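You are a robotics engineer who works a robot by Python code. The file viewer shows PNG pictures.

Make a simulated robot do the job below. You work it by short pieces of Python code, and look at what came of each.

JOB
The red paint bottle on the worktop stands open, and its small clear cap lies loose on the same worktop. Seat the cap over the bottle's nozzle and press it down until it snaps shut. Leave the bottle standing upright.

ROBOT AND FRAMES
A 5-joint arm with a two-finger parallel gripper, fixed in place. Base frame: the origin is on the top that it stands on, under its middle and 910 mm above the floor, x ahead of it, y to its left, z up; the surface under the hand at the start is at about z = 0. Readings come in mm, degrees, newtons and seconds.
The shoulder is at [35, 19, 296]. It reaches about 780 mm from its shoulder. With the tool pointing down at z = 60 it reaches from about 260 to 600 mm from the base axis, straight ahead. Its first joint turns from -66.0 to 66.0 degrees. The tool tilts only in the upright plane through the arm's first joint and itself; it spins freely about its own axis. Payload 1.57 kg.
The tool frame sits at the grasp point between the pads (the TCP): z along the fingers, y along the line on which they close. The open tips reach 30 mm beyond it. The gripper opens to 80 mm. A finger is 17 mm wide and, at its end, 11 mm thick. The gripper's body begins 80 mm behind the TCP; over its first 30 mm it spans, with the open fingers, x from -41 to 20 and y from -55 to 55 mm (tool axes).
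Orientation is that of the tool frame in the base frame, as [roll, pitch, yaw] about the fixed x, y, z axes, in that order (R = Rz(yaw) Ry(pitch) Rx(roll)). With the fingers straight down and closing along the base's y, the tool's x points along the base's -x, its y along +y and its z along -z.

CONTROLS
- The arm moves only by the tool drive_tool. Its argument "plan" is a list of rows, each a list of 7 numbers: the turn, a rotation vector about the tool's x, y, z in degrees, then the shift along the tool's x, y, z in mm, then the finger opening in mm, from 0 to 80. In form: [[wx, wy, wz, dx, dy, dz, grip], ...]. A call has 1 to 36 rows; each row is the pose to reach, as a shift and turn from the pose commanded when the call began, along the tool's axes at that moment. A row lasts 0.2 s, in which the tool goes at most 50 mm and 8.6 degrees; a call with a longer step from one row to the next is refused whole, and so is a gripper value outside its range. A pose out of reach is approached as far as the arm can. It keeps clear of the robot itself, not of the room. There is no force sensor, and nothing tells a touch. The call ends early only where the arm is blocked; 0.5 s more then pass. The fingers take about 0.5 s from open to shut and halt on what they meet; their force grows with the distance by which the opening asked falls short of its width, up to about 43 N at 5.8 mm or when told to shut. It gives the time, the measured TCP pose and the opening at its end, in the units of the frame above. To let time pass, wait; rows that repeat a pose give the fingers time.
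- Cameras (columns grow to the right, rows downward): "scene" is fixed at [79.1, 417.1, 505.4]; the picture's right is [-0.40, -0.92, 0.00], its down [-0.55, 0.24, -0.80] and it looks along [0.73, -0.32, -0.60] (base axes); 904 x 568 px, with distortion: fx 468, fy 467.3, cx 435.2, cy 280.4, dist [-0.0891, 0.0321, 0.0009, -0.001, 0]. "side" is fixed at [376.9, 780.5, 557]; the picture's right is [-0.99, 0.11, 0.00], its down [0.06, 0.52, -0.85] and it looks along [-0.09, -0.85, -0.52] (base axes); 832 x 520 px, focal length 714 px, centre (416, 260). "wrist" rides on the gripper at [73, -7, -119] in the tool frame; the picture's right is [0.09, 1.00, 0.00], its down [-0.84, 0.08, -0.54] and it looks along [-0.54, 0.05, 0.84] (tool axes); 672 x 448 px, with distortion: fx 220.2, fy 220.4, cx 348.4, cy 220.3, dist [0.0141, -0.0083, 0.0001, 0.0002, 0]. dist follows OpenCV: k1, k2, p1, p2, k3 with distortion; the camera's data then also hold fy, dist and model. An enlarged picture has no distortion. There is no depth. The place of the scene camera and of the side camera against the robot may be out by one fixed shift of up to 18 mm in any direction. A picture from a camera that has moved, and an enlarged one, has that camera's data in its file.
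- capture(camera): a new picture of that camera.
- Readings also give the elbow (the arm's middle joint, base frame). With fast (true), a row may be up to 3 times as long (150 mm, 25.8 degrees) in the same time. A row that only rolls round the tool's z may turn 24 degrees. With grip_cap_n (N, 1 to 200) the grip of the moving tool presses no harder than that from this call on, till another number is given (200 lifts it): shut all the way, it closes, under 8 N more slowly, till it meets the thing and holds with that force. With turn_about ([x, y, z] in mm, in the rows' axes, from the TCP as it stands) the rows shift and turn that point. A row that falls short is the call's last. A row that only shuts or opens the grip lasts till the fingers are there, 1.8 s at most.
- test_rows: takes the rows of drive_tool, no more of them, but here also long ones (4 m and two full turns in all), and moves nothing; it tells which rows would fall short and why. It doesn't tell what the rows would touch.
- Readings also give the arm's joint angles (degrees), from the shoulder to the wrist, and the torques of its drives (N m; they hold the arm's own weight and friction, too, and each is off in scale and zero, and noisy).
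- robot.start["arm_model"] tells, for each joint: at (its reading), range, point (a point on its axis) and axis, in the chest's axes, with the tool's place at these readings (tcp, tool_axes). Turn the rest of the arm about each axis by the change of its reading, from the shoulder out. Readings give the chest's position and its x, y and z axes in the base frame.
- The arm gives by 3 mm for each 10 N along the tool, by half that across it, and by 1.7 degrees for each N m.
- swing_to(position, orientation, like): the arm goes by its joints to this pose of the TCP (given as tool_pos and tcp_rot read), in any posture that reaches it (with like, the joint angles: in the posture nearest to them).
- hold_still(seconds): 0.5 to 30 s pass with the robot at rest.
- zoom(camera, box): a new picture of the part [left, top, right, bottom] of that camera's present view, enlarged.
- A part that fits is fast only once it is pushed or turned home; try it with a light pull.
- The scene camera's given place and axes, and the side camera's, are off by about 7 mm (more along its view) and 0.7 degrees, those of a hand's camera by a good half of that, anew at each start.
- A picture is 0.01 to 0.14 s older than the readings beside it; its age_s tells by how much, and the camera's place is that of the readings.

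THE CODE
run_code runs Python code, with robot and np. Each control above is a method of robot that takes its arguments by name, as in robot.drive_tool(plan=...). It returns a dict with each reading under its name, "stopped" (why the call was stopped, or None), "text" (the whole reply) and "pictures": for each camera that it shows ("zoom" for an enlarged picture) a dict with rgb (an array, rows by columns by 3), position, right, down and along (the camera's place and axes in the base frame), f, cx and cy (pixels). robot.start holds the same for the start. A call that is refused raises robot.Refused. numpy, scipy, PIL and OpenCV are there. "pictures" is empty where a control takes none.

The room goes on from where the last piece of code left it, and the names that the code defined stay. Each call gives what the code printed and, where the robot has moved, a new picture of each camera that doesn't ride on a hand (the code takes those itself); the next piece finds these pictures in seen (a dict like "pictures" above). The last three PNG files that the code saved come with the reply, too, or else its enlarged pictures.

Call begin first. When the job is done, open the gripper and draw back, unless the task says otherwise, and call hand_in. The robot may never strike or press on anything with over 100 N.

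Request:
begin()

```text
The code runs in /workdir/runs/start0.
time: 0.0
tool_pos: [338.2, 184.9, 302.6]
tcp_rot: [180.0, -0.1, -180.0]
grip_width: 80.2
joint angles: [-28.6, 4.3, 0.0, 96.5, 0.0, 79.2, 28.6]
joint torques: [0.14, -4.64, -0.25, -3.99, 0.01, 0.03, 0.02]
elbow: [74.1, 37.7, 548.4]
chest position: [0.3, -0.6, 296.5]
chest axes: [[1.0, 0.0, 0.0], [0.0, 1.0, 0.0], [0.0, 0.0, 1.0]]
at 0 s; pictures: scene, side
```

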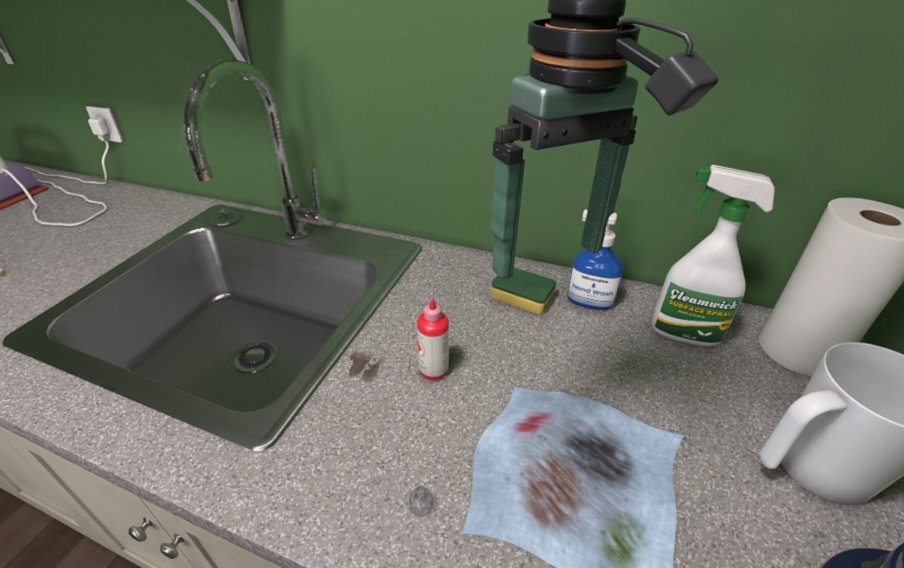

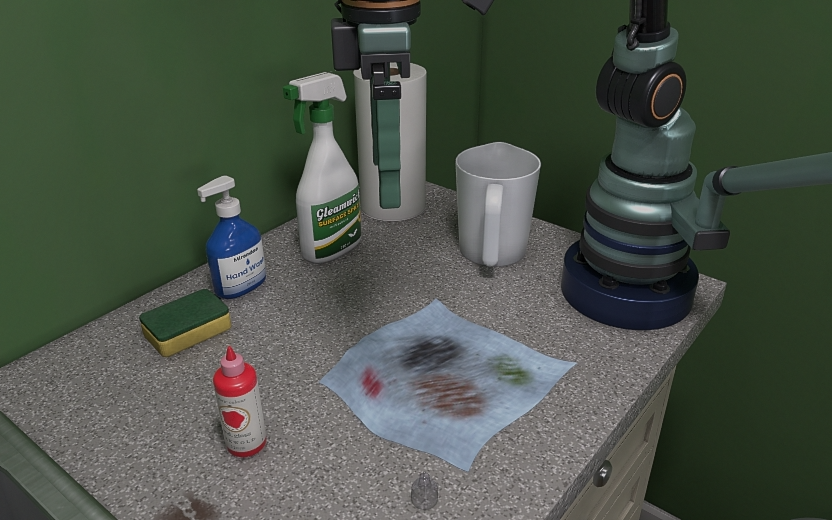

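```python
import json
from PIL import Image
s=robot.start
for k,v in s.items():
    if k!='pictures': print(k, v)
for c,p in s['pictures'].items():
    print(c,{k:v for k,v in p.items() if k!='rgb'})
def sv(p,name):
    Image.fromarray(p['rgb']).save(name)
z1=robot.zoom(camera='side',box=[385,460,465,520])['pictures']['zoom']; sv(z1,'a.png')
z2=robot.zoom(camera='scene',box=[380,470,460,530])['pictures']['zoom']; sv(z2,'b.png')
z3=robot.zoom(camera='side',box=[160,335,320,465])['pictures']['zoom']; sv(z3,'c.png')
for z in (z1,z2,z3): print({k:v for k,v in z.items() if k!='rgb'}, z['rgb'].shape)
```

```text
stopped None
text time: 0.0
tool_pos: [338.2, 184.9, 302.6]
tcp_rot: [180.0, -0.1, -180.0]
grip_width: 80.2
joint angles: [-28.6, 4.3, 0.0, 96.5, 0.0, 79.2, 28.6]
joint torques: [0.14, -4.64, -0.25, -3.99, 0.01, 0.03, 0.02]
elbow: [74.1, 37.7, 548.4]
chest position: [0.3, -0.6, 296.5]
chest axes: [[1.0, 0.0, 0.0], [0.0, 1.0, 0.0], [0.0, 0.0, 1.0]]
time 0.0
tool_pos [338.2, 184.9, 302.6]
tcp_rot [180.0, -0.1, -180.0]
grip_width 80.2
joint angles [-28.6, 4.3, 0.0, 96.5, 0.0, 79.2, 28.6]
joint torques [0.14, -4.64, -0.25, -3.99, 0.01, 0.03, 0.02]
elbow [74.1, 37.7, 548.4]
chest position [0.3, -0.6, 296.5]
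chest axes [[1.0, 0.0, 0.0], [0.0, 1.0, 0.0], [0.0, 0.0, 1.0]]
arm_model {'at': [-28.64, 4.32, 0.0, 96.47, 0.0, 79.16, 28.6], 'range': [[-64.0, 64.0], [-84.0, 118.0], [0.0, 0.0], [2.0, 147.0], [0.0, 0.0], [-107.0, 124.0], [-172.0, 172.0]], 'point': [[0.0, 0.0, -106.0], [35.1, 19.2, 0.0], [40.2, 22.0, 77.1], [73.0, 39.9, 255.1], [160.4, 87.6, 260.4], [337.6, 184.4, 221.9], [337.7, 184.4, 161.9]], 'axis': [[0.0, 0.0, -1.0], [-0.4793, 0.8777, 0.0], [0.0, 0.0, 0.0], [-0.4793, 0.8777, 0.0], [0.0, 0.0, 0.0], [-0.4793, 0.8777, 0.0], [0.0007, 0.0004, -1.0]], 'slides': [False, False, False, False, False, False, False], 'tcp': [337.8, 184.5, 6.9], 'tool_axes': [[-1.0, -0.0007, -0.0007], [-0.0007, 1.0, 0.0004], [0.0007, 0.0004, -1.0]]}
scene {'position': array([ 79.1, 417.1, 505.4]), 'right': array([-0.3967, -0.9179,  0.    ]), 'down': array([-0.5505,  0.2379, -0.8002]), 'along': array([ 0.7346, -0.3175, -0.5997]), 'f': 468.0, 'cx': 435.2, 'cy': 280.4, 'fy': 467.3, 'dist': array([-0.0891,  0.0321,  0.0009, -0.001 ,  0.    ]), 'model': 'radial', 'age_s': 0.126}
wrist {'position': array([264.3, 177.2, 422. ]), 'right': array([-0.0936,  0.9956, -0.0019]), 'down': array([0.8352, 0.0796, 0.5441]), 'along': array([ 0.5419,  0.0493, -0.839 ]), 'f': 220.2, 'cx': 348.4, 'cy': 220.3, 'fy': 220.4, 'dist': array([ 0.0141, -0.0083,  0.0001,  0.0002,  0.    ]), 'model': 'radial', 'age_s': 0.104}
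side {'position': array([376.9, 780.5, 557. ]), 'right': array([-0.9942,  0.1079,  0.    ]), 'down': array([ 0.0566,  0.5213, -0.8515]), 'along': array([-0.0919, -0.8465, -0.5243]), 'f': 714.3, 'cx': 416.0, 'cy': 260.0, 'age_s': 0.099}
{'position': array([376.9, 780.5, 557. ]), 'right': array([-0.9942,  0.1079,  0.    ]), 'down': array([ 0.0566,  0.5213, -0.8515]), 'along': array([-0.0919, -0.8465, -0.5243]), 'f': 6191.0, 'cx': 338.0, 'cy': -1733.3, 'age_s': 0.099} (520, 832, 3)
{'position': array([ 79.1, 417.1, 505.4]), 'right': array([-0.3967, -0.9179,  0.    ]), 'down': array([-0.5505,  0.2379, -0.8002]), 'along': array([ 0.7346, -0.3175, -0.5997]), 'f': 4205.9, 'cx': 590.7, 'cy': -1728.8, 'age_s': 0.126} (571, 904, 3)
{'position': array([376.9, 780.5, 557. ]), 'right': array([-0.9942,  0.1079,  0.    ]), 'down': array([ 0.0566,  0.5213, -0.8515]), 'along': array([-0.0919, -0.8465, -0.5243]), 'f': 2857.4, 'cx': 1120.0, 'cy': -300.0, 'age_s': 0.099} (520, 832, 3)
at 0 s; pictures: a.png, b.png, c.png
```

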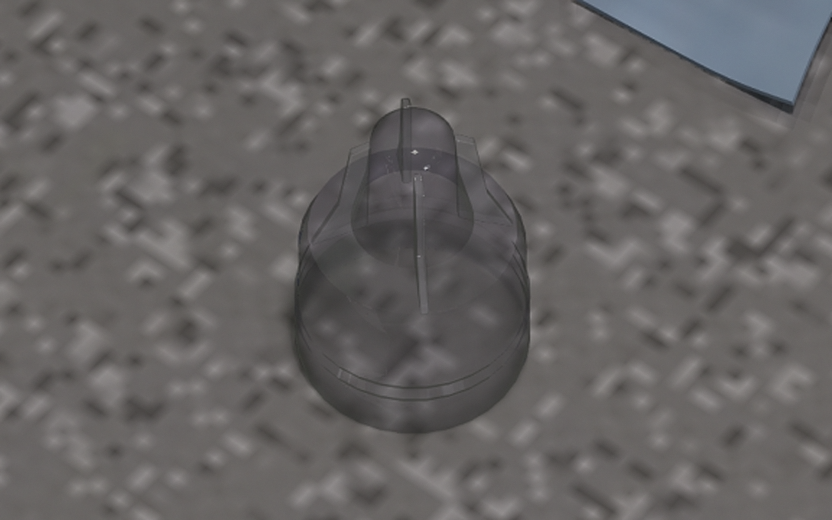

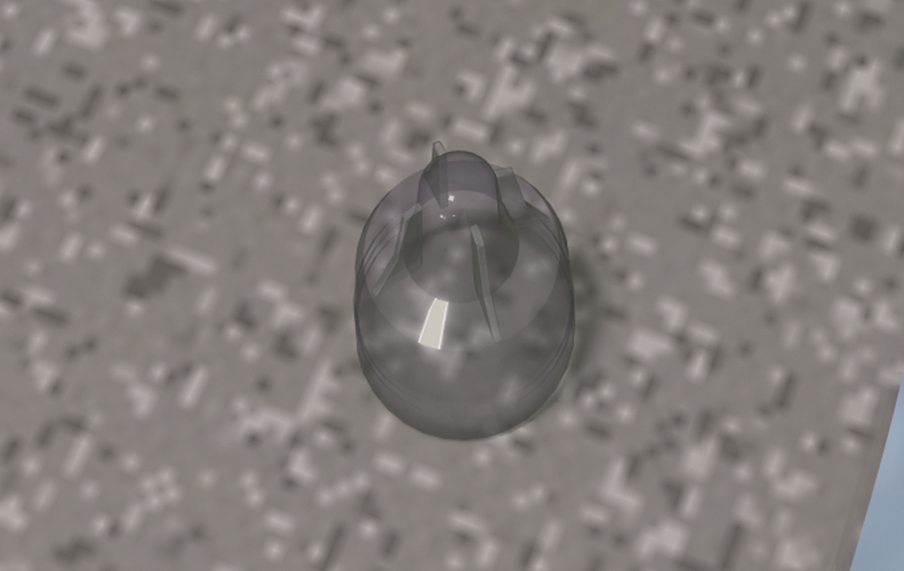

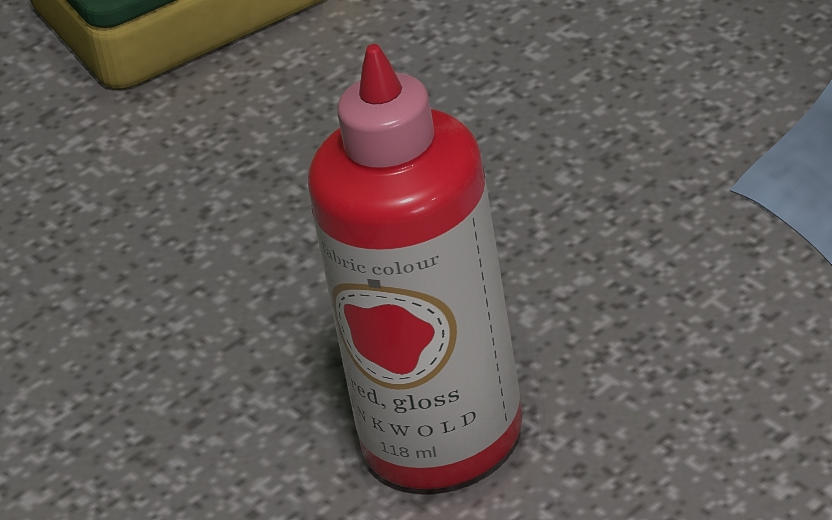

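```python
import cv2
from scipy.spatial.transform import Rotation as Rot
def ray(p,u,v):
    fy=p.get('fy',p['f'])
    if 'dist' in p and p['dist'] is not None:
        K=np.array([[p['f'],0,p['cx']],[0,fy,p['cy']],[0,0,1]])
        x,y=cv2.undistortPoints(np.array([[[u,v]]],float),K,np.array(p['dist'],float))[0,0]
    else:
        x,y=(u-p['cx'])/p['f'],(v-p['cy'])/fy
    d=np.array(p['right'])*x+np.array(p['down'])*y+np.array(p['along'])
    return np.array(p['position'],float),d/np.linalg.norm(d)
def onz(p,u,v,z=0):
    o,d=ray(p,u,v); return o+d*(z-o[2])/d[2]
def tri(rays):
    A=np.zeros((3,3));b=np.zeros(3)
    for o,d in rays:
        M=np.eye(3)-np.outer(d,d);A+=M;b+=M@o
    x=np.linalg.solve(A,b)
    return x,[np.linalg.norm(np.cross(x-o,d)) for o,d in rays]
def proj(p,P):
    P=np.atleast_2d(P)-np.array(p['position'])
    c=np.stack([P@p['right'],P@p['down'],P@p['along']],1)
    fy=p.get('fy',p['f'])
    K=np.array([[p['f'],0,p['cx']],[0,fy,p['cy']],[0,0,1]])
    return cv2.projectPoints(c,np.zeros(3),np.zeros(3),K,np.array(p.get('dist',np.zeros(5)),float))[0][:,0]
np.set_printoptions(precision=2,suppress=True)
print('cap base side',onz(z1,412,345),'scene',onz(z2,465,345))
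print('cap top',tri([ray(z1,413,125),ray(z2,459,175)]))
print('cap base',tri([ray(z1,412,345),ray(z2,465,345)]))
z4=robot.zoom(camera='scene',box=[370,290,500,390])['pictures']['zoom']; sv(z4,'a.png')
w=robot.capture(camera='wrist')['pictures']['wrist']; sv(w,'b.png')
print({k:v for k,v in z4.items() if k!='rgb'})
```

```text
cap base side [318.61 319.71   0.  ] scene [320.56 329.28   0.  ]
cap top (array([318.89, 329.37,  44.54]), [np.float64(1.4252625678109738), np.float64(1.425262567810955)])
cap base (array([318.16, 329.36,   9.11]), [np.float64(2.2192118738165227), np.float64(2.219211873816437)])
{'position': array([ 79.1, 417.1, 505.4]), 'right': array([-0.4 , -0.92,  0.  ]), 'down': array([-0.55,  0.24, -0.8 ]), 'along': array([ 0.73, -0.32, -0.6 ]), 'f': 2648.4, 'cx': 452.6, 'cy': -54.4, 'age_s': 0.126}
at 0 s; pictures: a.png, b.png
```

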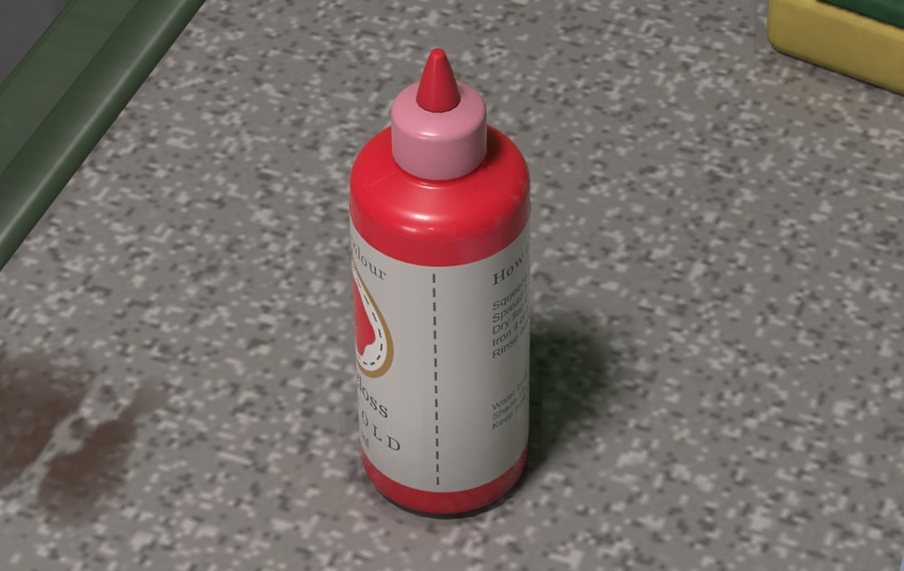

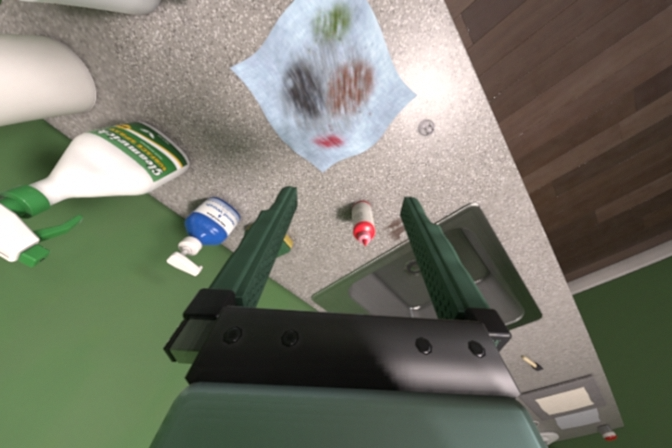

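```python
tip,e=tri([ray(z3,374,46),ray(z4,437,50)]);print(tip,e)
print('nozzle base',tri([ray(z3,381,92),ray(z4,438,101)]))
print('base',tri([ray(z3,441,440),ray(z4,445,465)]), onz(z3,441,440),onz(z4,445,465))
for z,(a,b),P in [(z3,(339,433),tip),(z4,(392,487),tip),(z3,(309,485),tip),(z4,(351,530),tip),(z1,(296,530),[319,329,20]),(z2,(354,575),[319,329,20])]:
    D=(np.array(P)-z['position'])@z['along']; print((b-a)*D/z['f'])
print(onz(w,426,127,10),onz(w,365,242,120))
```

```text
[492.65 242.03 140.57] [np.float64(0.12947184761728295), np.float64(0.12947184761730968)]
nozzle base (array([492.82, 241.67, 126.2 ]), [np.float64(0.47995078036932276), np.float64(0.4799507803692824)])
base (array([492.83, 239.86,   8.84]), [np.float64(1.598959292740588), np.float64(1.5989592927406422)]) [495.81 229.25   0.  ] [498.43 237.95   0.  ]
21.827523887041583
20.73920187919752
40.86855536297148
39.07702248817217
25.288511910838313
26.02547946218408
[324.68 317.95  10.  ] [501.51 228.01 120.  ]
at 0 s; pictures: none, as the robot has not moved
```

```python
state={'r':robot.start}
def Rof(r): return Rot.from_euler('xyz',r['tcp_rot'],degrees=True).as_matrix()
def Rdown(az):
    a=np.radians(az); x=np.array([np.cos(a),np.sin(a),0]); z=np.array([0,0,-1.]); return np.stack([x,np.cross(z,x),z],1)
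cmd={'p':np.array(robot.start['tool_pos'],float),'R':Rdown(180),'g':80.}
def show(r):
    print('t',r['time'],'pos',r['tool_pos'],'rot',r['tcp_rot'],'grip',r['grip_width'],'stopped',r['stopped']); print('   j',r['joint angles'],'tq',r['joint torques'])
def rows_to(p,R,g,step=25,rstep=6,hold=1):
    d=cmd['R'].T@(np.array(p,float)-cmd['p'])
    w=Rot.from_matrix(cmd['R'].T@R).as_rotvec(degrees=True)
    n=int(max(1,np.ceil(np.linalg.norm(d)/step),np.ceil(np.linalg.norm(w)/rstep)))
    rows=[[*(w*k/n),*(d*k/n),g] for k in range(1,n+1)]
    rows+= [rows[-1]]*hold
    return [[float(x) for x in r] for r in rows]
def go(p=None,az=None,g=None,step=25,rstep=6,hold=1,R=None,quiet=False,**kw):
    p=cmd['p'] if p is None else np.array(p,float)
    if R is None: R=cmd['R'] if az is None else Rdown(az)
    g=cmd['g'] if g is None else g
    rows=rows_to(p,R,g,step,rstep,hold)
    r=robot.drive_tool(plan=rows,**kw)
    cmd.update(p=p.copy(),R=R,g=g); state['r']=r
    if not quiet or r['stopped']: show(r)
    return r
for P in ([319,325,120],[493,241,200],[493,241,140]):
    print(robot.test_rows(plan=rows_to(P,Rdown(130),80,step=500,rstep=90,hold=0))['text'])
r=go([319,325,130],az=130)
print(r['text']); print(r['pictures'].keys())
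w1=robot.capture(camera='wrist')['pictures']['wrist']; sv(w1,'a.png')
```

```text
every row is in reach
every row is in reach
every row is in reach
t 2.5 pos [319.6, 324.0, 131.4] rot [-179.9, 0.0, 130.1] grip 80.2 stopped None
   j [-45.5, 31.8, 0.0, 93.9, 0.0, 54.5, 95.4] tq [-0.05, -7.33, -0.24, -3.47, 0.0, 0.02, -0.03]
time: 2.5
tool_pos: [319.6, 324.0, 131.4]
tcp_rot: [-179.9, 0.0, 130.1]
grip_width: 80.2
joint angles: [-45.5, 31.8, 0.0, 93.9, 0.0, 54.5, 95.4]
joint torques: [-0.05, -7.33, -0.24, -3.47, 0.0, 0.02, -0.03]
elbow: [137.3, 139.5, 500.8]
joints allow a turn about the tool's z of: [70.0, -260.0]
chest position: [0.3, -0.6, 296.5]
chest axes: [[1.0, 0.0, 0.0], [0.0, 1.0, 0.0], [0.0, 0.0, 1.0]]
dict_keys([])
at 2 s; pictures: scene, side, a.png
```

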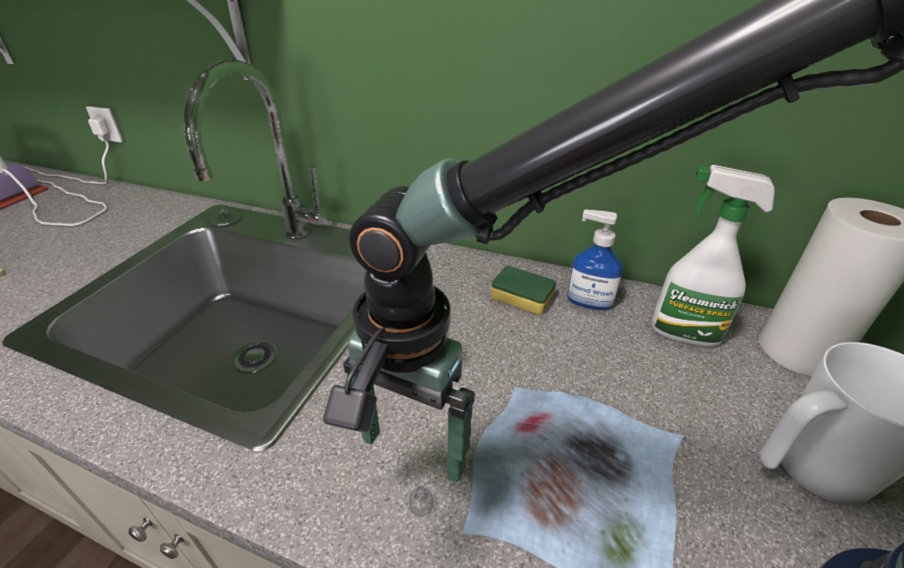

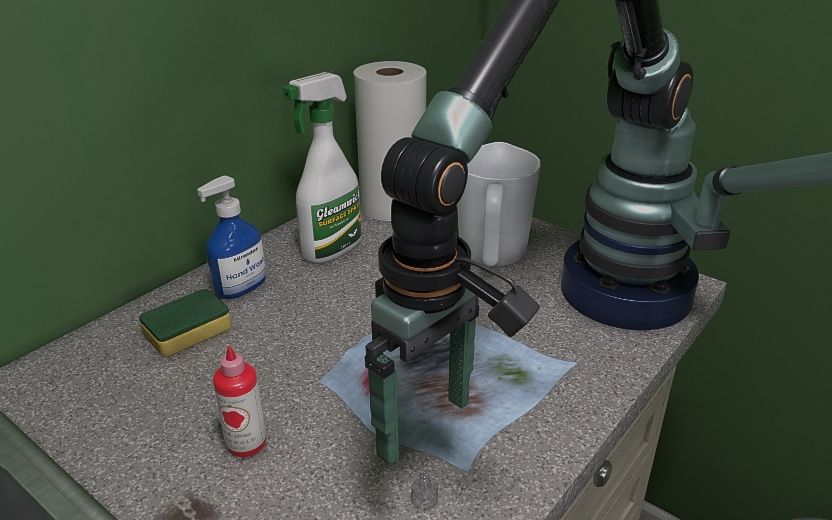

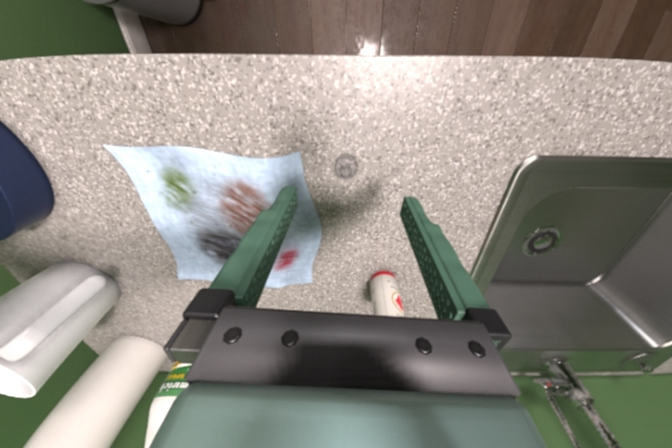

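```python
from PIL import ImageDraw
def zoom_at(cam,P,half=45,aspect=1.6):
    base=robot.start['pictures'][cam] if cam!='wrist' else robot.capture(camera='wrist')['pictures']['wrist']
    u,v=proj(base,P)[0]
    H,W=base['rgb'].shape[:2]
    hw=half*aspect
    l=min(max(u-hw,0),W-2*hw); t=min(max(v-half,0),H-2*half)
    return robot.zoom(camera=cam,box=[int(round(l)),int(round(t)),int(round(l+2*hw)),int(round(t+2*half))])['pictures']['zoom']
r=go([319,325,90],g=36,hold=3)
A1=zoom_at('side',[319,329,45],55); A2=zoom_at('scene',[319,329,45],50); A3=zoom_at('wrist',[319,325,40],55,1.5)
sv(A1,'a.png');sv(A2,'b.png');sv(A3,'c.png'); rA=r
```

```text
t 3.6 pos [318.4, 325.2, 89.6] rot [-179.9, 0.0, 130.1] grip 36.0 stopped None
   j [-45.5, 36.8, 0.0, 94.8, 0.0, 48.5, 95.5] tq [0.22, -7.48, -0.25, -3.15, -0.01, -0.02, 0.01]
at 4 s; pictures: scene, side, a.png, b.png, c.png
```

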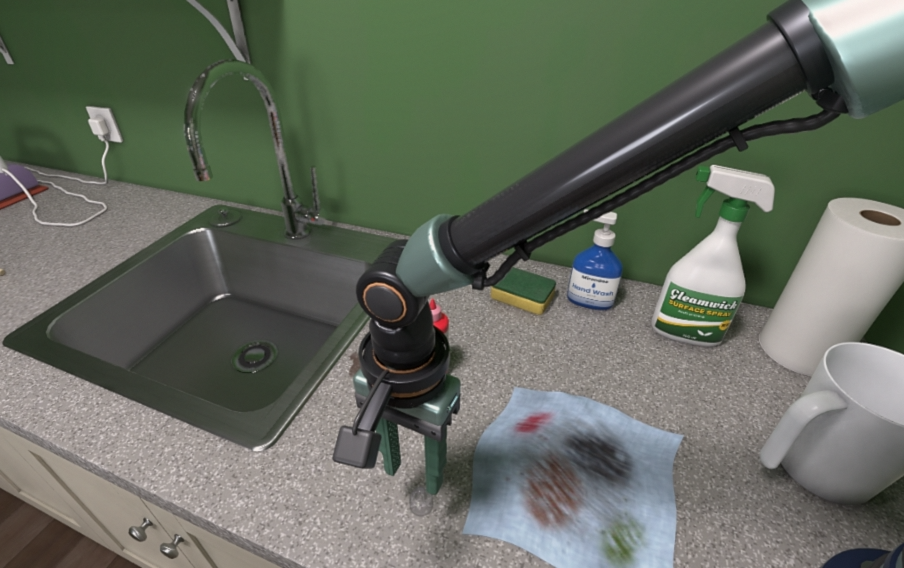

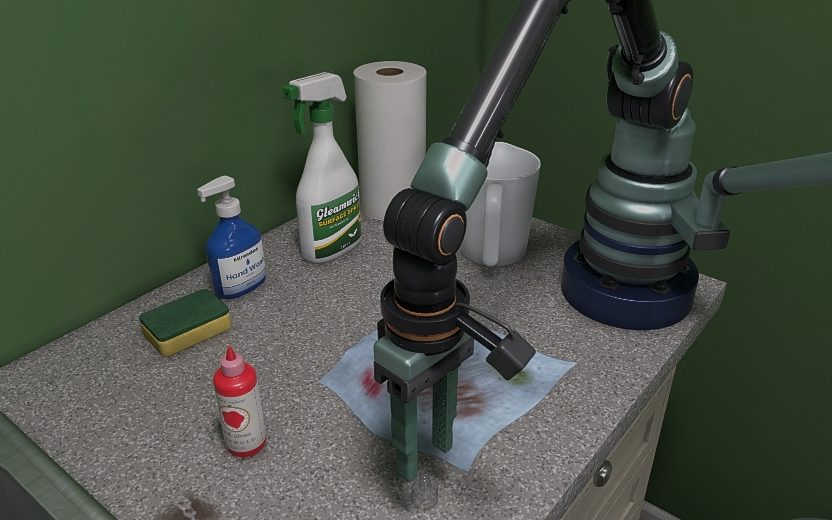

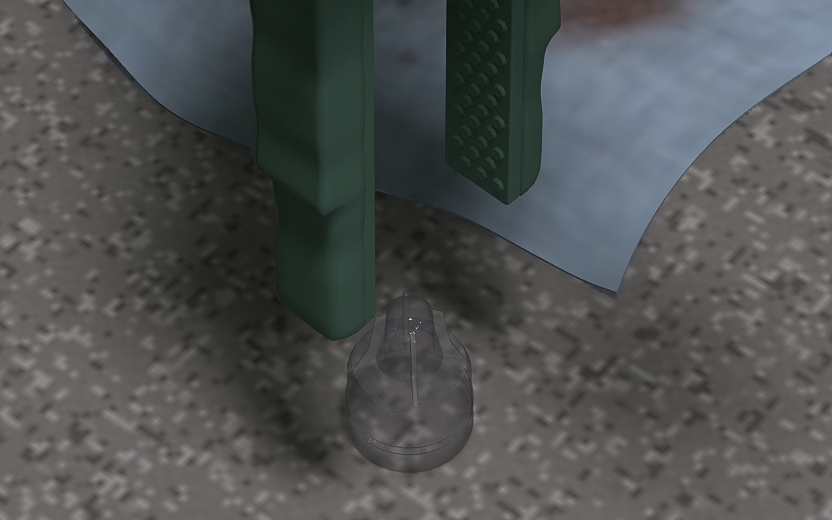

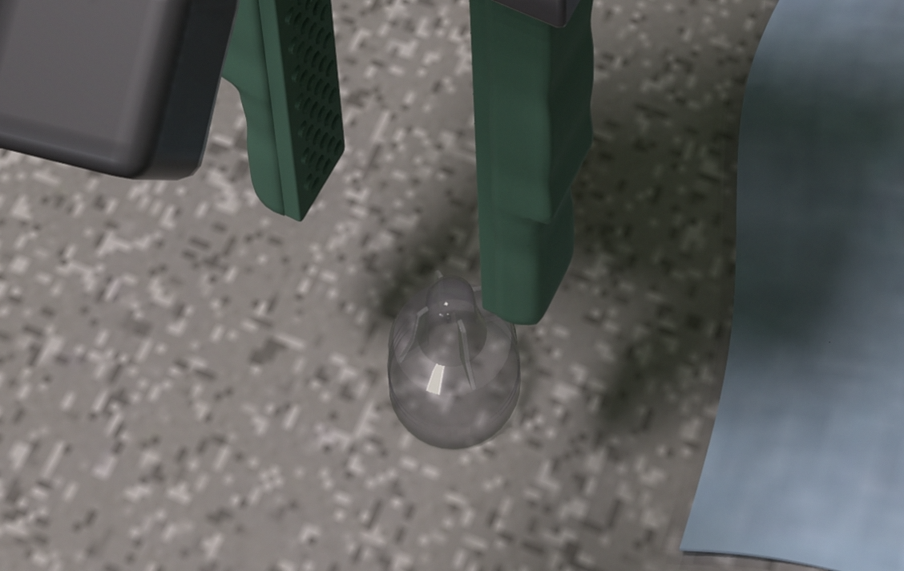

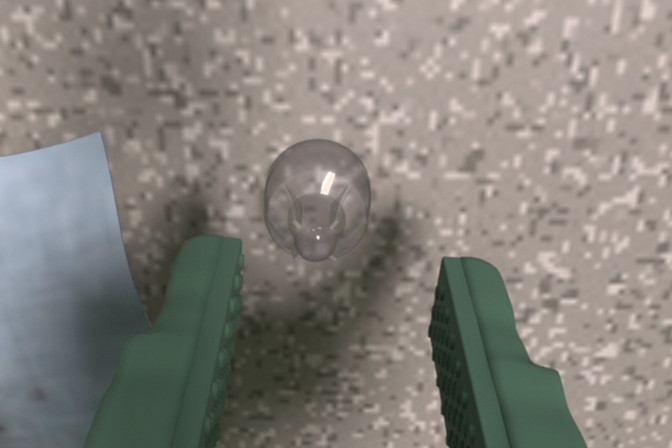

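```python
def T(r,pt): return np.array(r['tool_pos'])+Rof(r)@np.array(pt,float)
def off(p,P,uv):
    o,d=ray(p,*uv); v=P-o; q=o+d*(v@d); return q-P   # where camera sees it minus truth (perp to ray)
g=18
for nm,p,pts in [('side',A1,[((8.5,-g,30),(507,205)),((-8.5,-g,30),(446,163))]),('scene',A2,[((8.5,g,30),(301,221)),((-8.5,g,30),(345,150))]),('wrist',A3,[((8.5,-g,30),(241,239)),((8.5,g,30),(443,257))])]:
    for pt,uv in pts:
        print(nm,pt,uv,proj(p,T(rA,pt))[0],off(p,T(rA,pt),uv))
```

```text
side (8.5, -18, 30) (507, 205) [510.69 210.45] [ 0.6  -0.84  0.69]
side (-8.5, -18, 30) (446, 163) [446.4  165.52] [ 0.02 -0.36  0.34]
scene (8.5, 18, 30) (301, 221) [367.17 230.51] [ 5.75 10.94  1.73]
scene (-8.5, 18, 30) (345, 150) [410.86 155.66] [ 5.4  11.37  1.28]
wrist (8.5, -18, 30) (241, 239) [238.57 214.74] [ 3.04 -2.46  1.77]
wrist (8.5, 18, 30) (443, 257) [439.34 231.93] [ 3.34 -2.28  2.05]
at 4 s; pictures: none, as the robot has not moved
```

```python
def shifted(p,d):
    q=dict(p); q['position']=np.array(p['position'])-np.array(d); return q
oS=np.array([0.3,-0.6,0.5]); oC=np.array([5.6,11.15,1.5]); oW=np.array([3.2,-2.37,1.9])
print('top',tri([ray(shifted(z1,oS),413,125),ray(shifted(z2,oC),459,175)]))
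print('top3',tri([ray(shifted(z1,oS),413,125),ray(shifted(z2,oC),459,175),ray(shifted(A3,oW),316,243)]))
print('base',tri([ray(shifted(z1,oS),412,345),ray(shifted(z2,oC),465,345)]))
print('base3',tri([ray(shifted(z1,oS),412,345),ray(shifted(z2,oC),465,345),ray(shifted(A3,oW),318,190)]))
for z in (0,3,6): print(z,onz(shifted(z1,oS),412,345,z),onz(shifted(z2,oC),465,345,z),onz(shifted(A3,oW),318,190,z))
def circ(c,r,n=72):
    a=np.linspace(0,2*np.pi,n+1); return np.array(c)+np.stack([r*np.cos(a),r*np.sin(a),0*a],1)
def draw(p,curves,name,scale=1):
    im=Image.fromarray(p['rgb']); 
    if scale!=1: im=im.resize((im.width*scale,im.height*scale),Image.LANCZOS)
    d=ImageDraw.Draw(im)
    for cv,col in curves:
        uv=(proj(p,cv)+0.5)*scale-0.5; d.line([tuple(x) for x in uv],fill=col,width=1)
    im.save(name)
```

```text
top (array([318.09, 317.03,  31.12]), [np.float64(0.10992277283656089), np.float64(0.10992277283665473)])
top3 (array([318.03, 317.89,  31.36]), [np.float64(0.4108078744497864), np.float64(0.8787433872676839), np.float64(1.2442061901934587)])
base (array([317.38, 317.01,  -5.28]), [np.float64(0.6871331207884922), np.float64(0.6871331207884955)])
base3 (array([318.09, 317.26,  -4.8 ]), [np.float64(0.4445317128131684), np.float64(1.4095487757192013), np.float64(1.4999715706112628)])
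0 [318.36 320.72   0.  ] [314.25 318.39   0.  ] [318.33 318.69   0.  ]
3 [318.68 323.2    3.  ] [312.81 318.91   3.  ] [317.51 319.58   3.  ]
6 [318.99 325.69   6.  ] [311.38 319.43   6.  ] [316.69 320.47   6.  ]
at 4 s; pictures: none, as the robot has not moved
```

```python
from scipy.optimize import least_squares
def fitcirc(obs,x0):
    def res(x):
        out=[]
        for p,pts in obs:
            for u,v in pts:
                q=onz(p,u,v,x[2]); out.append(np.hypot(q[0]-x[0],q[1]-x[1])-x[3])
        return out
    s=least_squares(res,x0); return s.x,np.array(s.fun)
def crop(p,box,k,name):
    im=Image.fromarray(p['rgb']).crop(box); a=np.array(im).astype(float); lo,hi=np.percentile(a,[0.5,99.5]); a=np.clip((a-lo)/(hi-lo),0,1)*255
    im=Image.fromarray(a.astype('uint8')).resize(((box[2]-box[0])*k,(box[3]-box[1])*k),Image.LANCZOS); im.save(name)
crop(z1,(260,70,570,460),2,'a.png'); crop(z2,(320,120,610,460),2,'b.png')
A4=zoom_at('wrist',[318,318,15],25,1.5); sv(A4,'c.png')
```

```text
at 4 s; pictures: a.png, b.png, c.png
```

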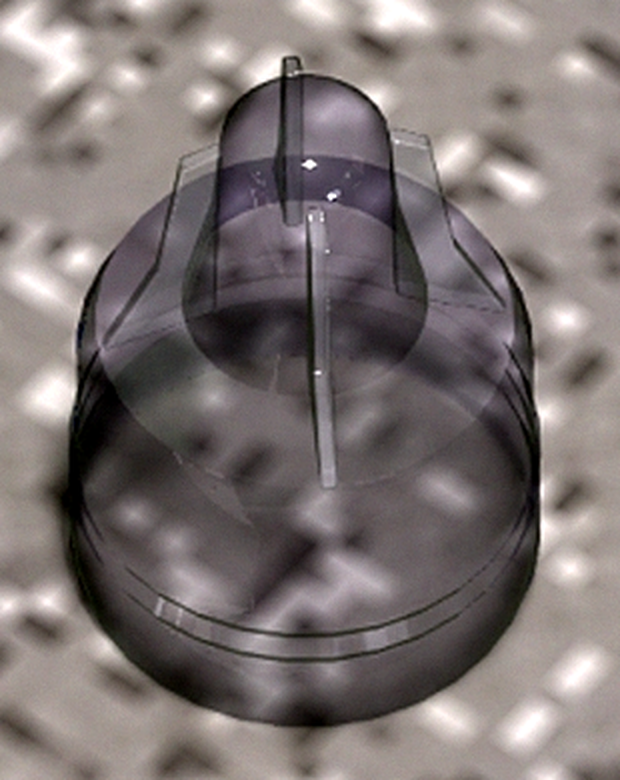

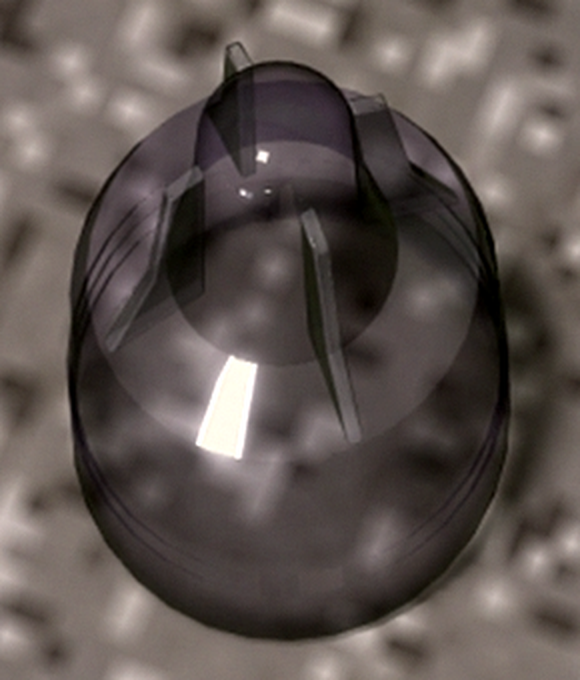

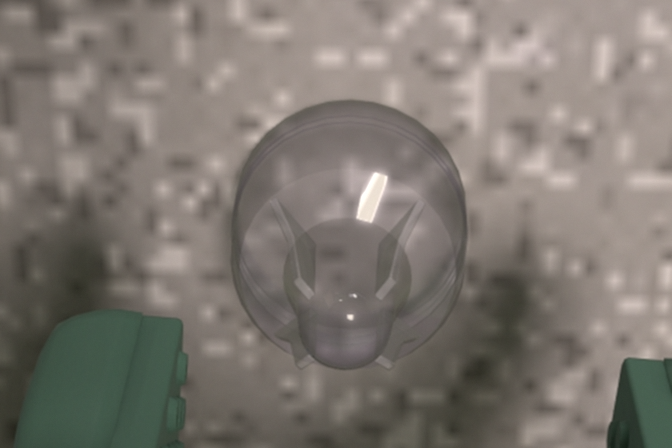

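```python
S1=shifted(z1,oS);C1=shifted(z2,oC);W1=shifted(A4,oW)
ps=[(260+u/2,70+v/2) for u,v in [(305,725),(180,694),(430,690),(100,625),(510,620),(72,540),(538,540)]]
pc=[(320+u/2,120+v/2) for u,v in [(290,640),(180,608),(400,610),(105,540),(480,535),(76,450),(507,440)]]
pw=[(352,99),(290,116),(415,120),(248,165),(452,165)]
x,f=fitcirc([(S1,ps),(C1,pc)],[318,318,0,12.7]);print(x,f)
x,f=fitcirc([(S1,ps),(C1,pc),(W1,pw)],[318,318,0,12.7]);print(x,f)
for o in [(S1,ps),(C1,pc),(W1,pw)]:
    for z in (-2,0):
        s=least_squares(lambda x:[np.hypot(*(onz(o[0],u,v,z)[:2]-x[:2]))-x[2] for u,v in o[1]],[318,318,12]);print(z,s.x)
c=np.array([318,318,-2.])
cv=[(circ(c,12.7),'yellow'),(circ(c+[0,0,17],12.2),'cyan'),(circ(c+[0,0,32],4.5),'red')]
draw(S1,cv,'a.png');draw(C1,cv,'b.png');draw(W1,cv,'c.png')
```

```text
[317.7  316.76  -3.2   13.23] [-0.   -0.   -0.48  0.01 -0.47 -0.08 -0.33  0.34  0.17  0.28  0.34  0.26
  0.15 -0.2 ]
[318.03 317.03  -3.25  13.04] [-0.16 -0.27 -0.41 -0.23 -0.17 -0.2   0.16  0.71  0.33  0.81  0.32  0.86
 -0.    0.38 -0.23 -1.07  0.36 -1.81  0.63]
-2 [318.05 317.81  12.97]
0 [318.26 319.47  12.92]
-2 [316.82 317.19  13.18]
0 [315.86 317.54  13.13]
-2 [318.34 318.65  12.19]
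0 [317.79 319.24  12.07]
at 4 s; pictures: a.png, b.png, c.png
```

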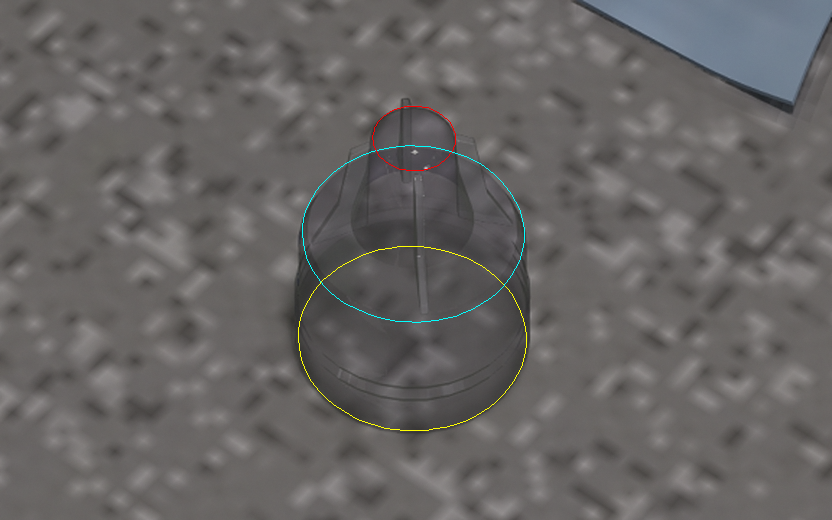

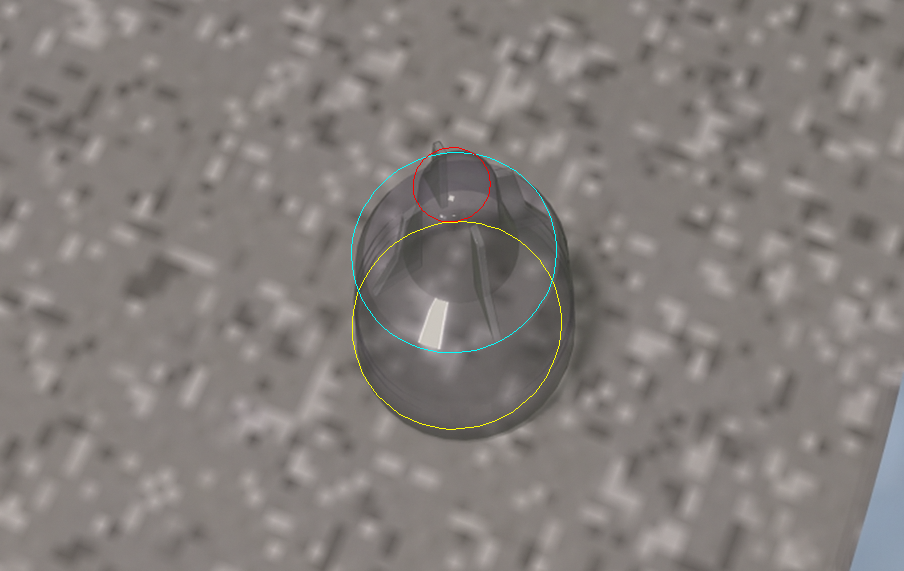

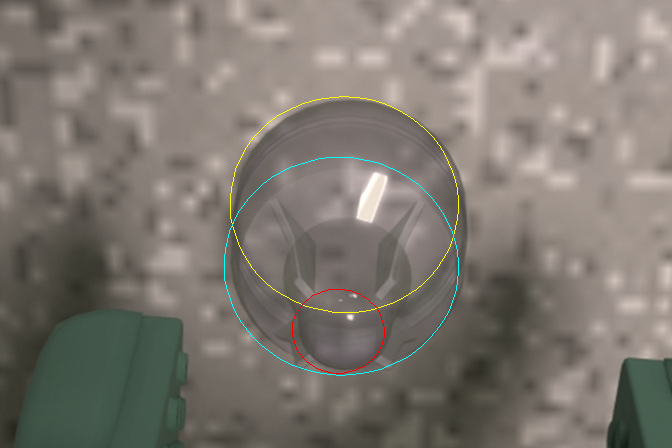

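```python
go([318.3,318,80],g=36)
r=go([318.3,318,44],g=36,step=10,hold=2); rB=r
B1=zoom_at('side',[318,319,20],44); B2=zoom_at('scene',[318+5.6,318+11,20],40); B3=zoom_at('wrist',[318,318,15],45,1.5)
def fingers(r,gw):
    out=[]
    for s in (-1,1):
        pts=[(8.5,s*gw/2,0),(8.5,s*gw/2,30),(-8.5,s*gw/2,30),(-8.5,s*gw/2,0)]
        out.append((np.array([T(r,q) for q in pts]),'orange'))
    return out
cv=[(circ(c,12.9),'yellow')]+fingers(r,36)
draw(shifted(B1,oS),cv,'a.png');draw(shifted(B2,oC),cv,'b.png');draw(shifted(B3,oW),cv,'c.png')
```

```text
t 4.3 pos [316.8, 317.7, 79.4] rot [-179.9, 0.0, 130.1] grip 36.0 stopped None
   j [-45.0, 37.3, 0.0, 96.5, 0.0, 46.3, 95.0] tq [0.09, -7.32, -0.05, -3.07, -0.02, -0.05, 0.02]
t 5.5 pos [316.9, 318.6, 42.5] rot [-179.9, 0.0, 130.1] grip 36.0 stopped None
   j [-45.0, 42.6, 0.0, 96.0, 0.0, 41.5, 95.0] tq [0.15, -7.72, -0.23, -2.61, -0.03, -0.04, 0.01]
at 6 s; pictures: scene, side, a.png, b.png, c.png
```

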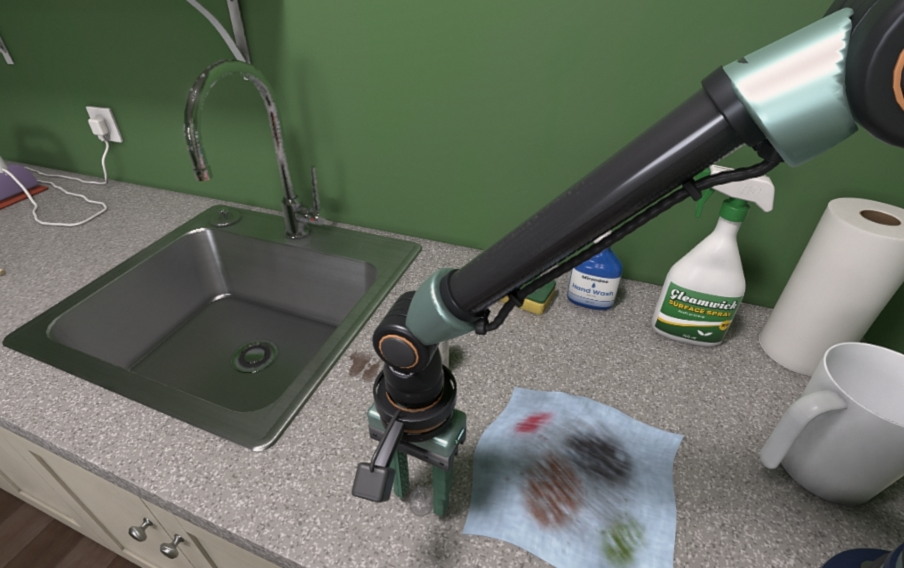

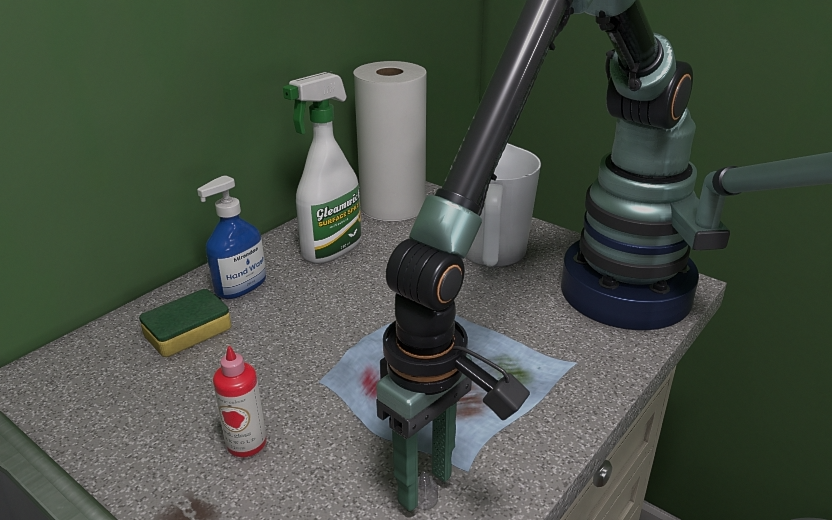

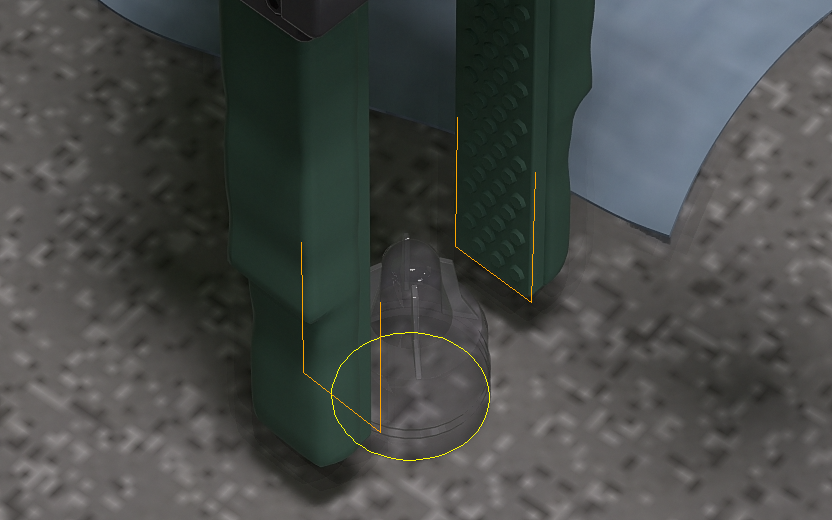

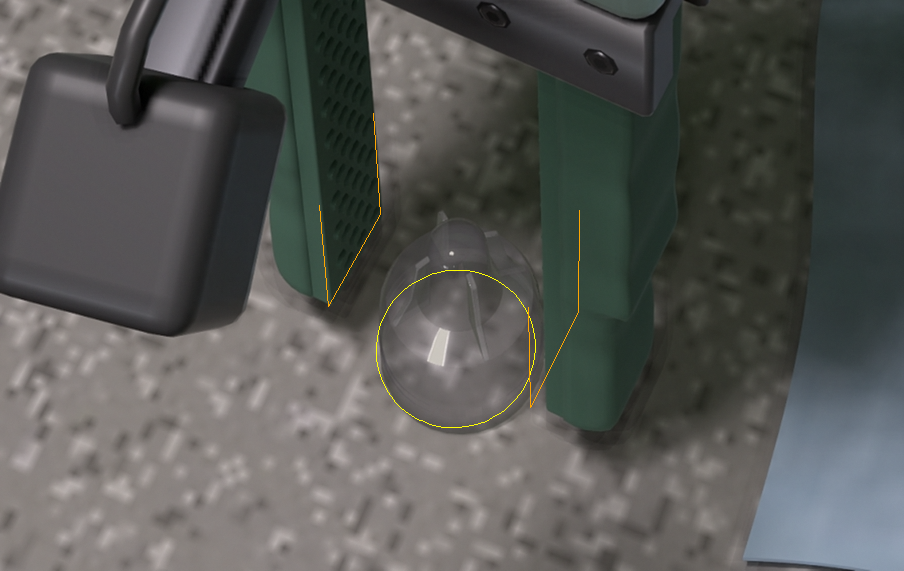

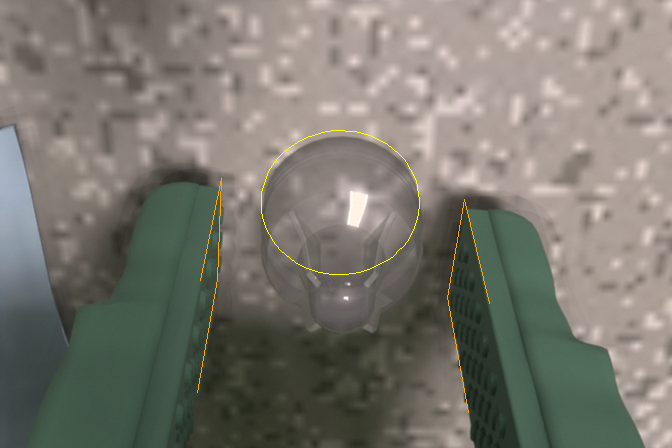

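```python
dl=1.15
g=18+dl
oS2=np.mean([off(B1,T(rB,(8.5,-g,30)),(531,302)),off(B1,T(rB,(-8.5,-g,30)),(456,246))],0)
oC2=np.mean([off(B2,T(rB,(8.5,g,30)),(328,305)),off(B2,T(rB,(-8.5,g,30)),(381,213))],0)
print(oS2,oC2)
oS1=np.mean([off(A1,T(rA,(8.5,-g,30)),(507,205)),off(A1,T(rA,(-8.5,-g,30)),(446,163))],0)
oC1=np.mean([off(A2,T(rA,(8.5,g,30)),(301,221)),off(A2,T(rA,(-8.5,g,30)),(345,150))],0)
print(oS1,oC1)
for a,b in ((oS2,oC2),(oS1,oC1)):
    x,f=fitcirc([(shifted(z1,a),ps),(shifted(z2,b),pc)],[318,318,0,12.7]);print(x, Rof(rB).T@(x[:3]-rB['tool_pos']))
    t,e=tri([ray(shifted(z1,a),413,135),ray(shifted(z2,b),459,185)]);print(t,e)
crop(B1,(230,200,630,500),3,'a.png');crop(B2,(260,180,660,460),3,'b.png')
```

```text
[ 1.09 -0.25  0.07] [ 5.2  10.22  1.15]
[ 1.13 -0.26  0.08] [ 4.86 10.37  1.21]
[317.11 318.05  -0.8   13.18] [-0.56 -0.12 43.3 ]
[317.38 318.35  31.7 ] [np.float64(0.04344969466470263), np.float64(0.043449694664693006)]
[317.19 318.05  -0.77  13.11] [-0.6  -0.05 43.27]
[317.46 318.35  31.86] [np.float64(0.1132791618148812), np.float64(0.11327916181477377)]
at 6 s; pictures: a.png, b.png
```

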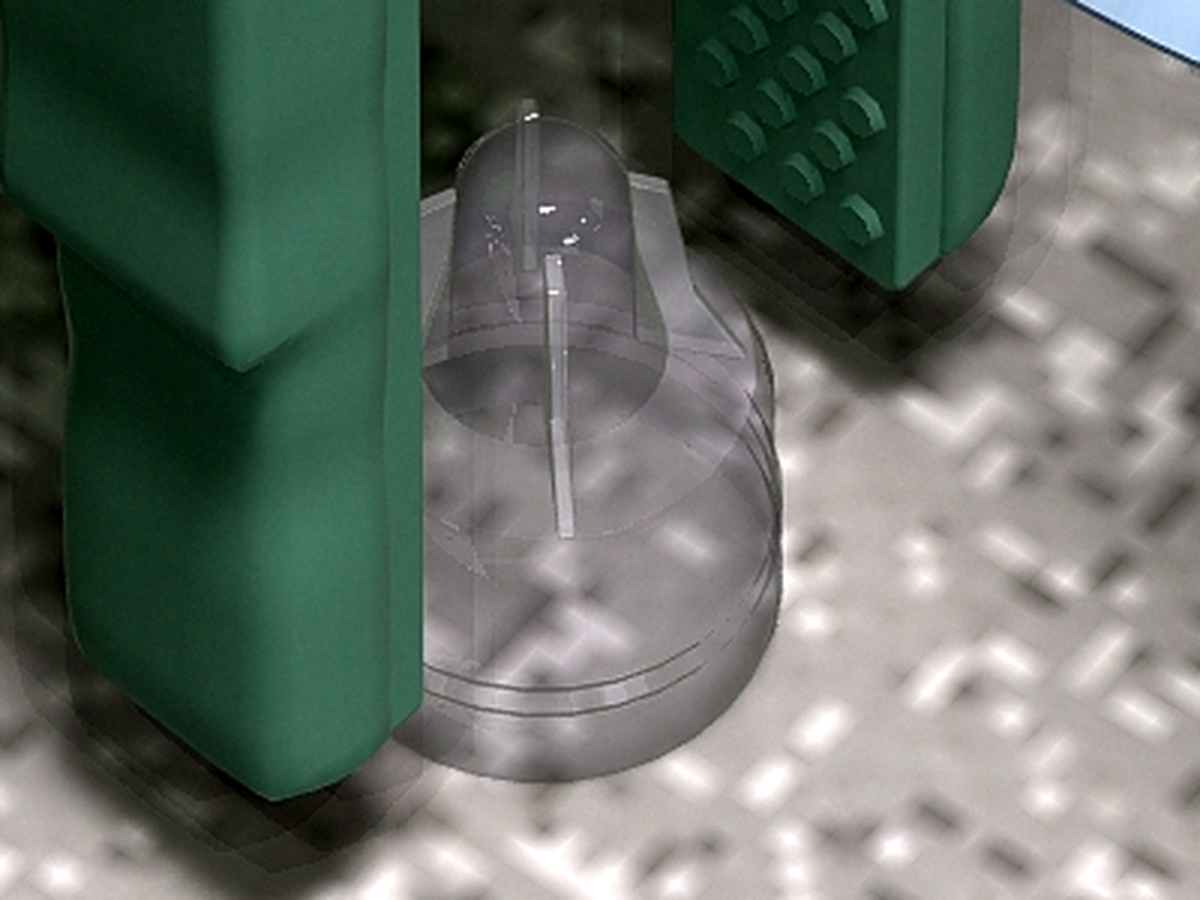

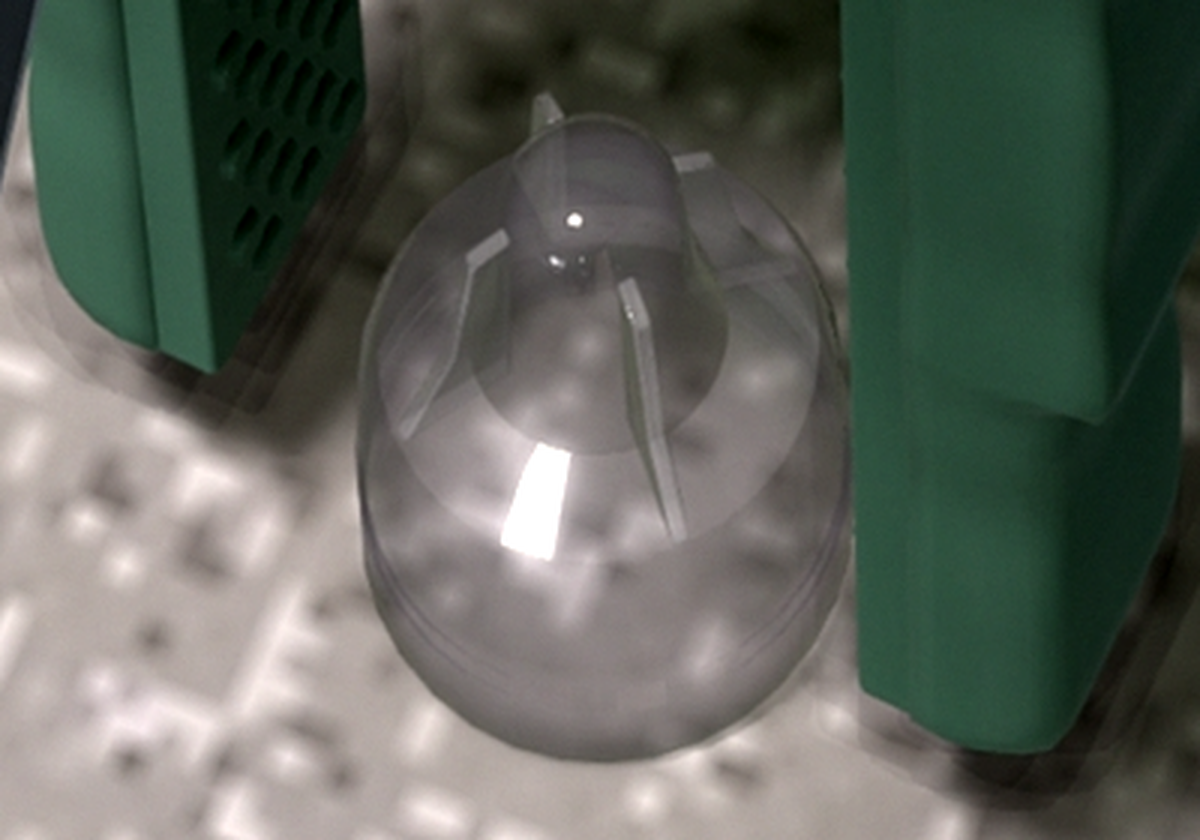

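```python
x_t=Rdown(130)[:,0]; y_t=Rdown(130)[:,1]
r=go(cmd['p']+x_t*-0.5+[0,0,-11],step=4,hold=2)
print(Rof(r).T@(np.array([317.15,318.05,-0.8])-r['tool_pos']))
C_1=zoom_at('side',[318,319,20],44); C_2=zoom_at('scene',[318+5.6,318+11,20],40); C_3=zoom_at('wrist',[318,318,15],45,1.5)
cv=[(circ([317.15,318.05,-0.8],13.1),'yellow')]+fingers(r,36+2*dl)
draw(shifted(C_1,oS2),cv,'a.png');draw(shifted(C_2,oC2),cv,'b.png');sv(C_3,'c.png'); rC=r
```

```text
t 6.6 pos [318.6, 318.2, 33.1] rot [-179.9, 0.0, 130.1] grip 36.0 stopped None
   j [-45.0, 44.2, 0.0, 95.6, 0.0, 40.3, 94.9] tq [0.07, -7.33, -0.14, -2.73, -0.02, -0.05, 0.03]
[ 0.82 -1.15 33.9 ]
at 7 s; pictures: scene, side, a.png, b.png, c.png
```

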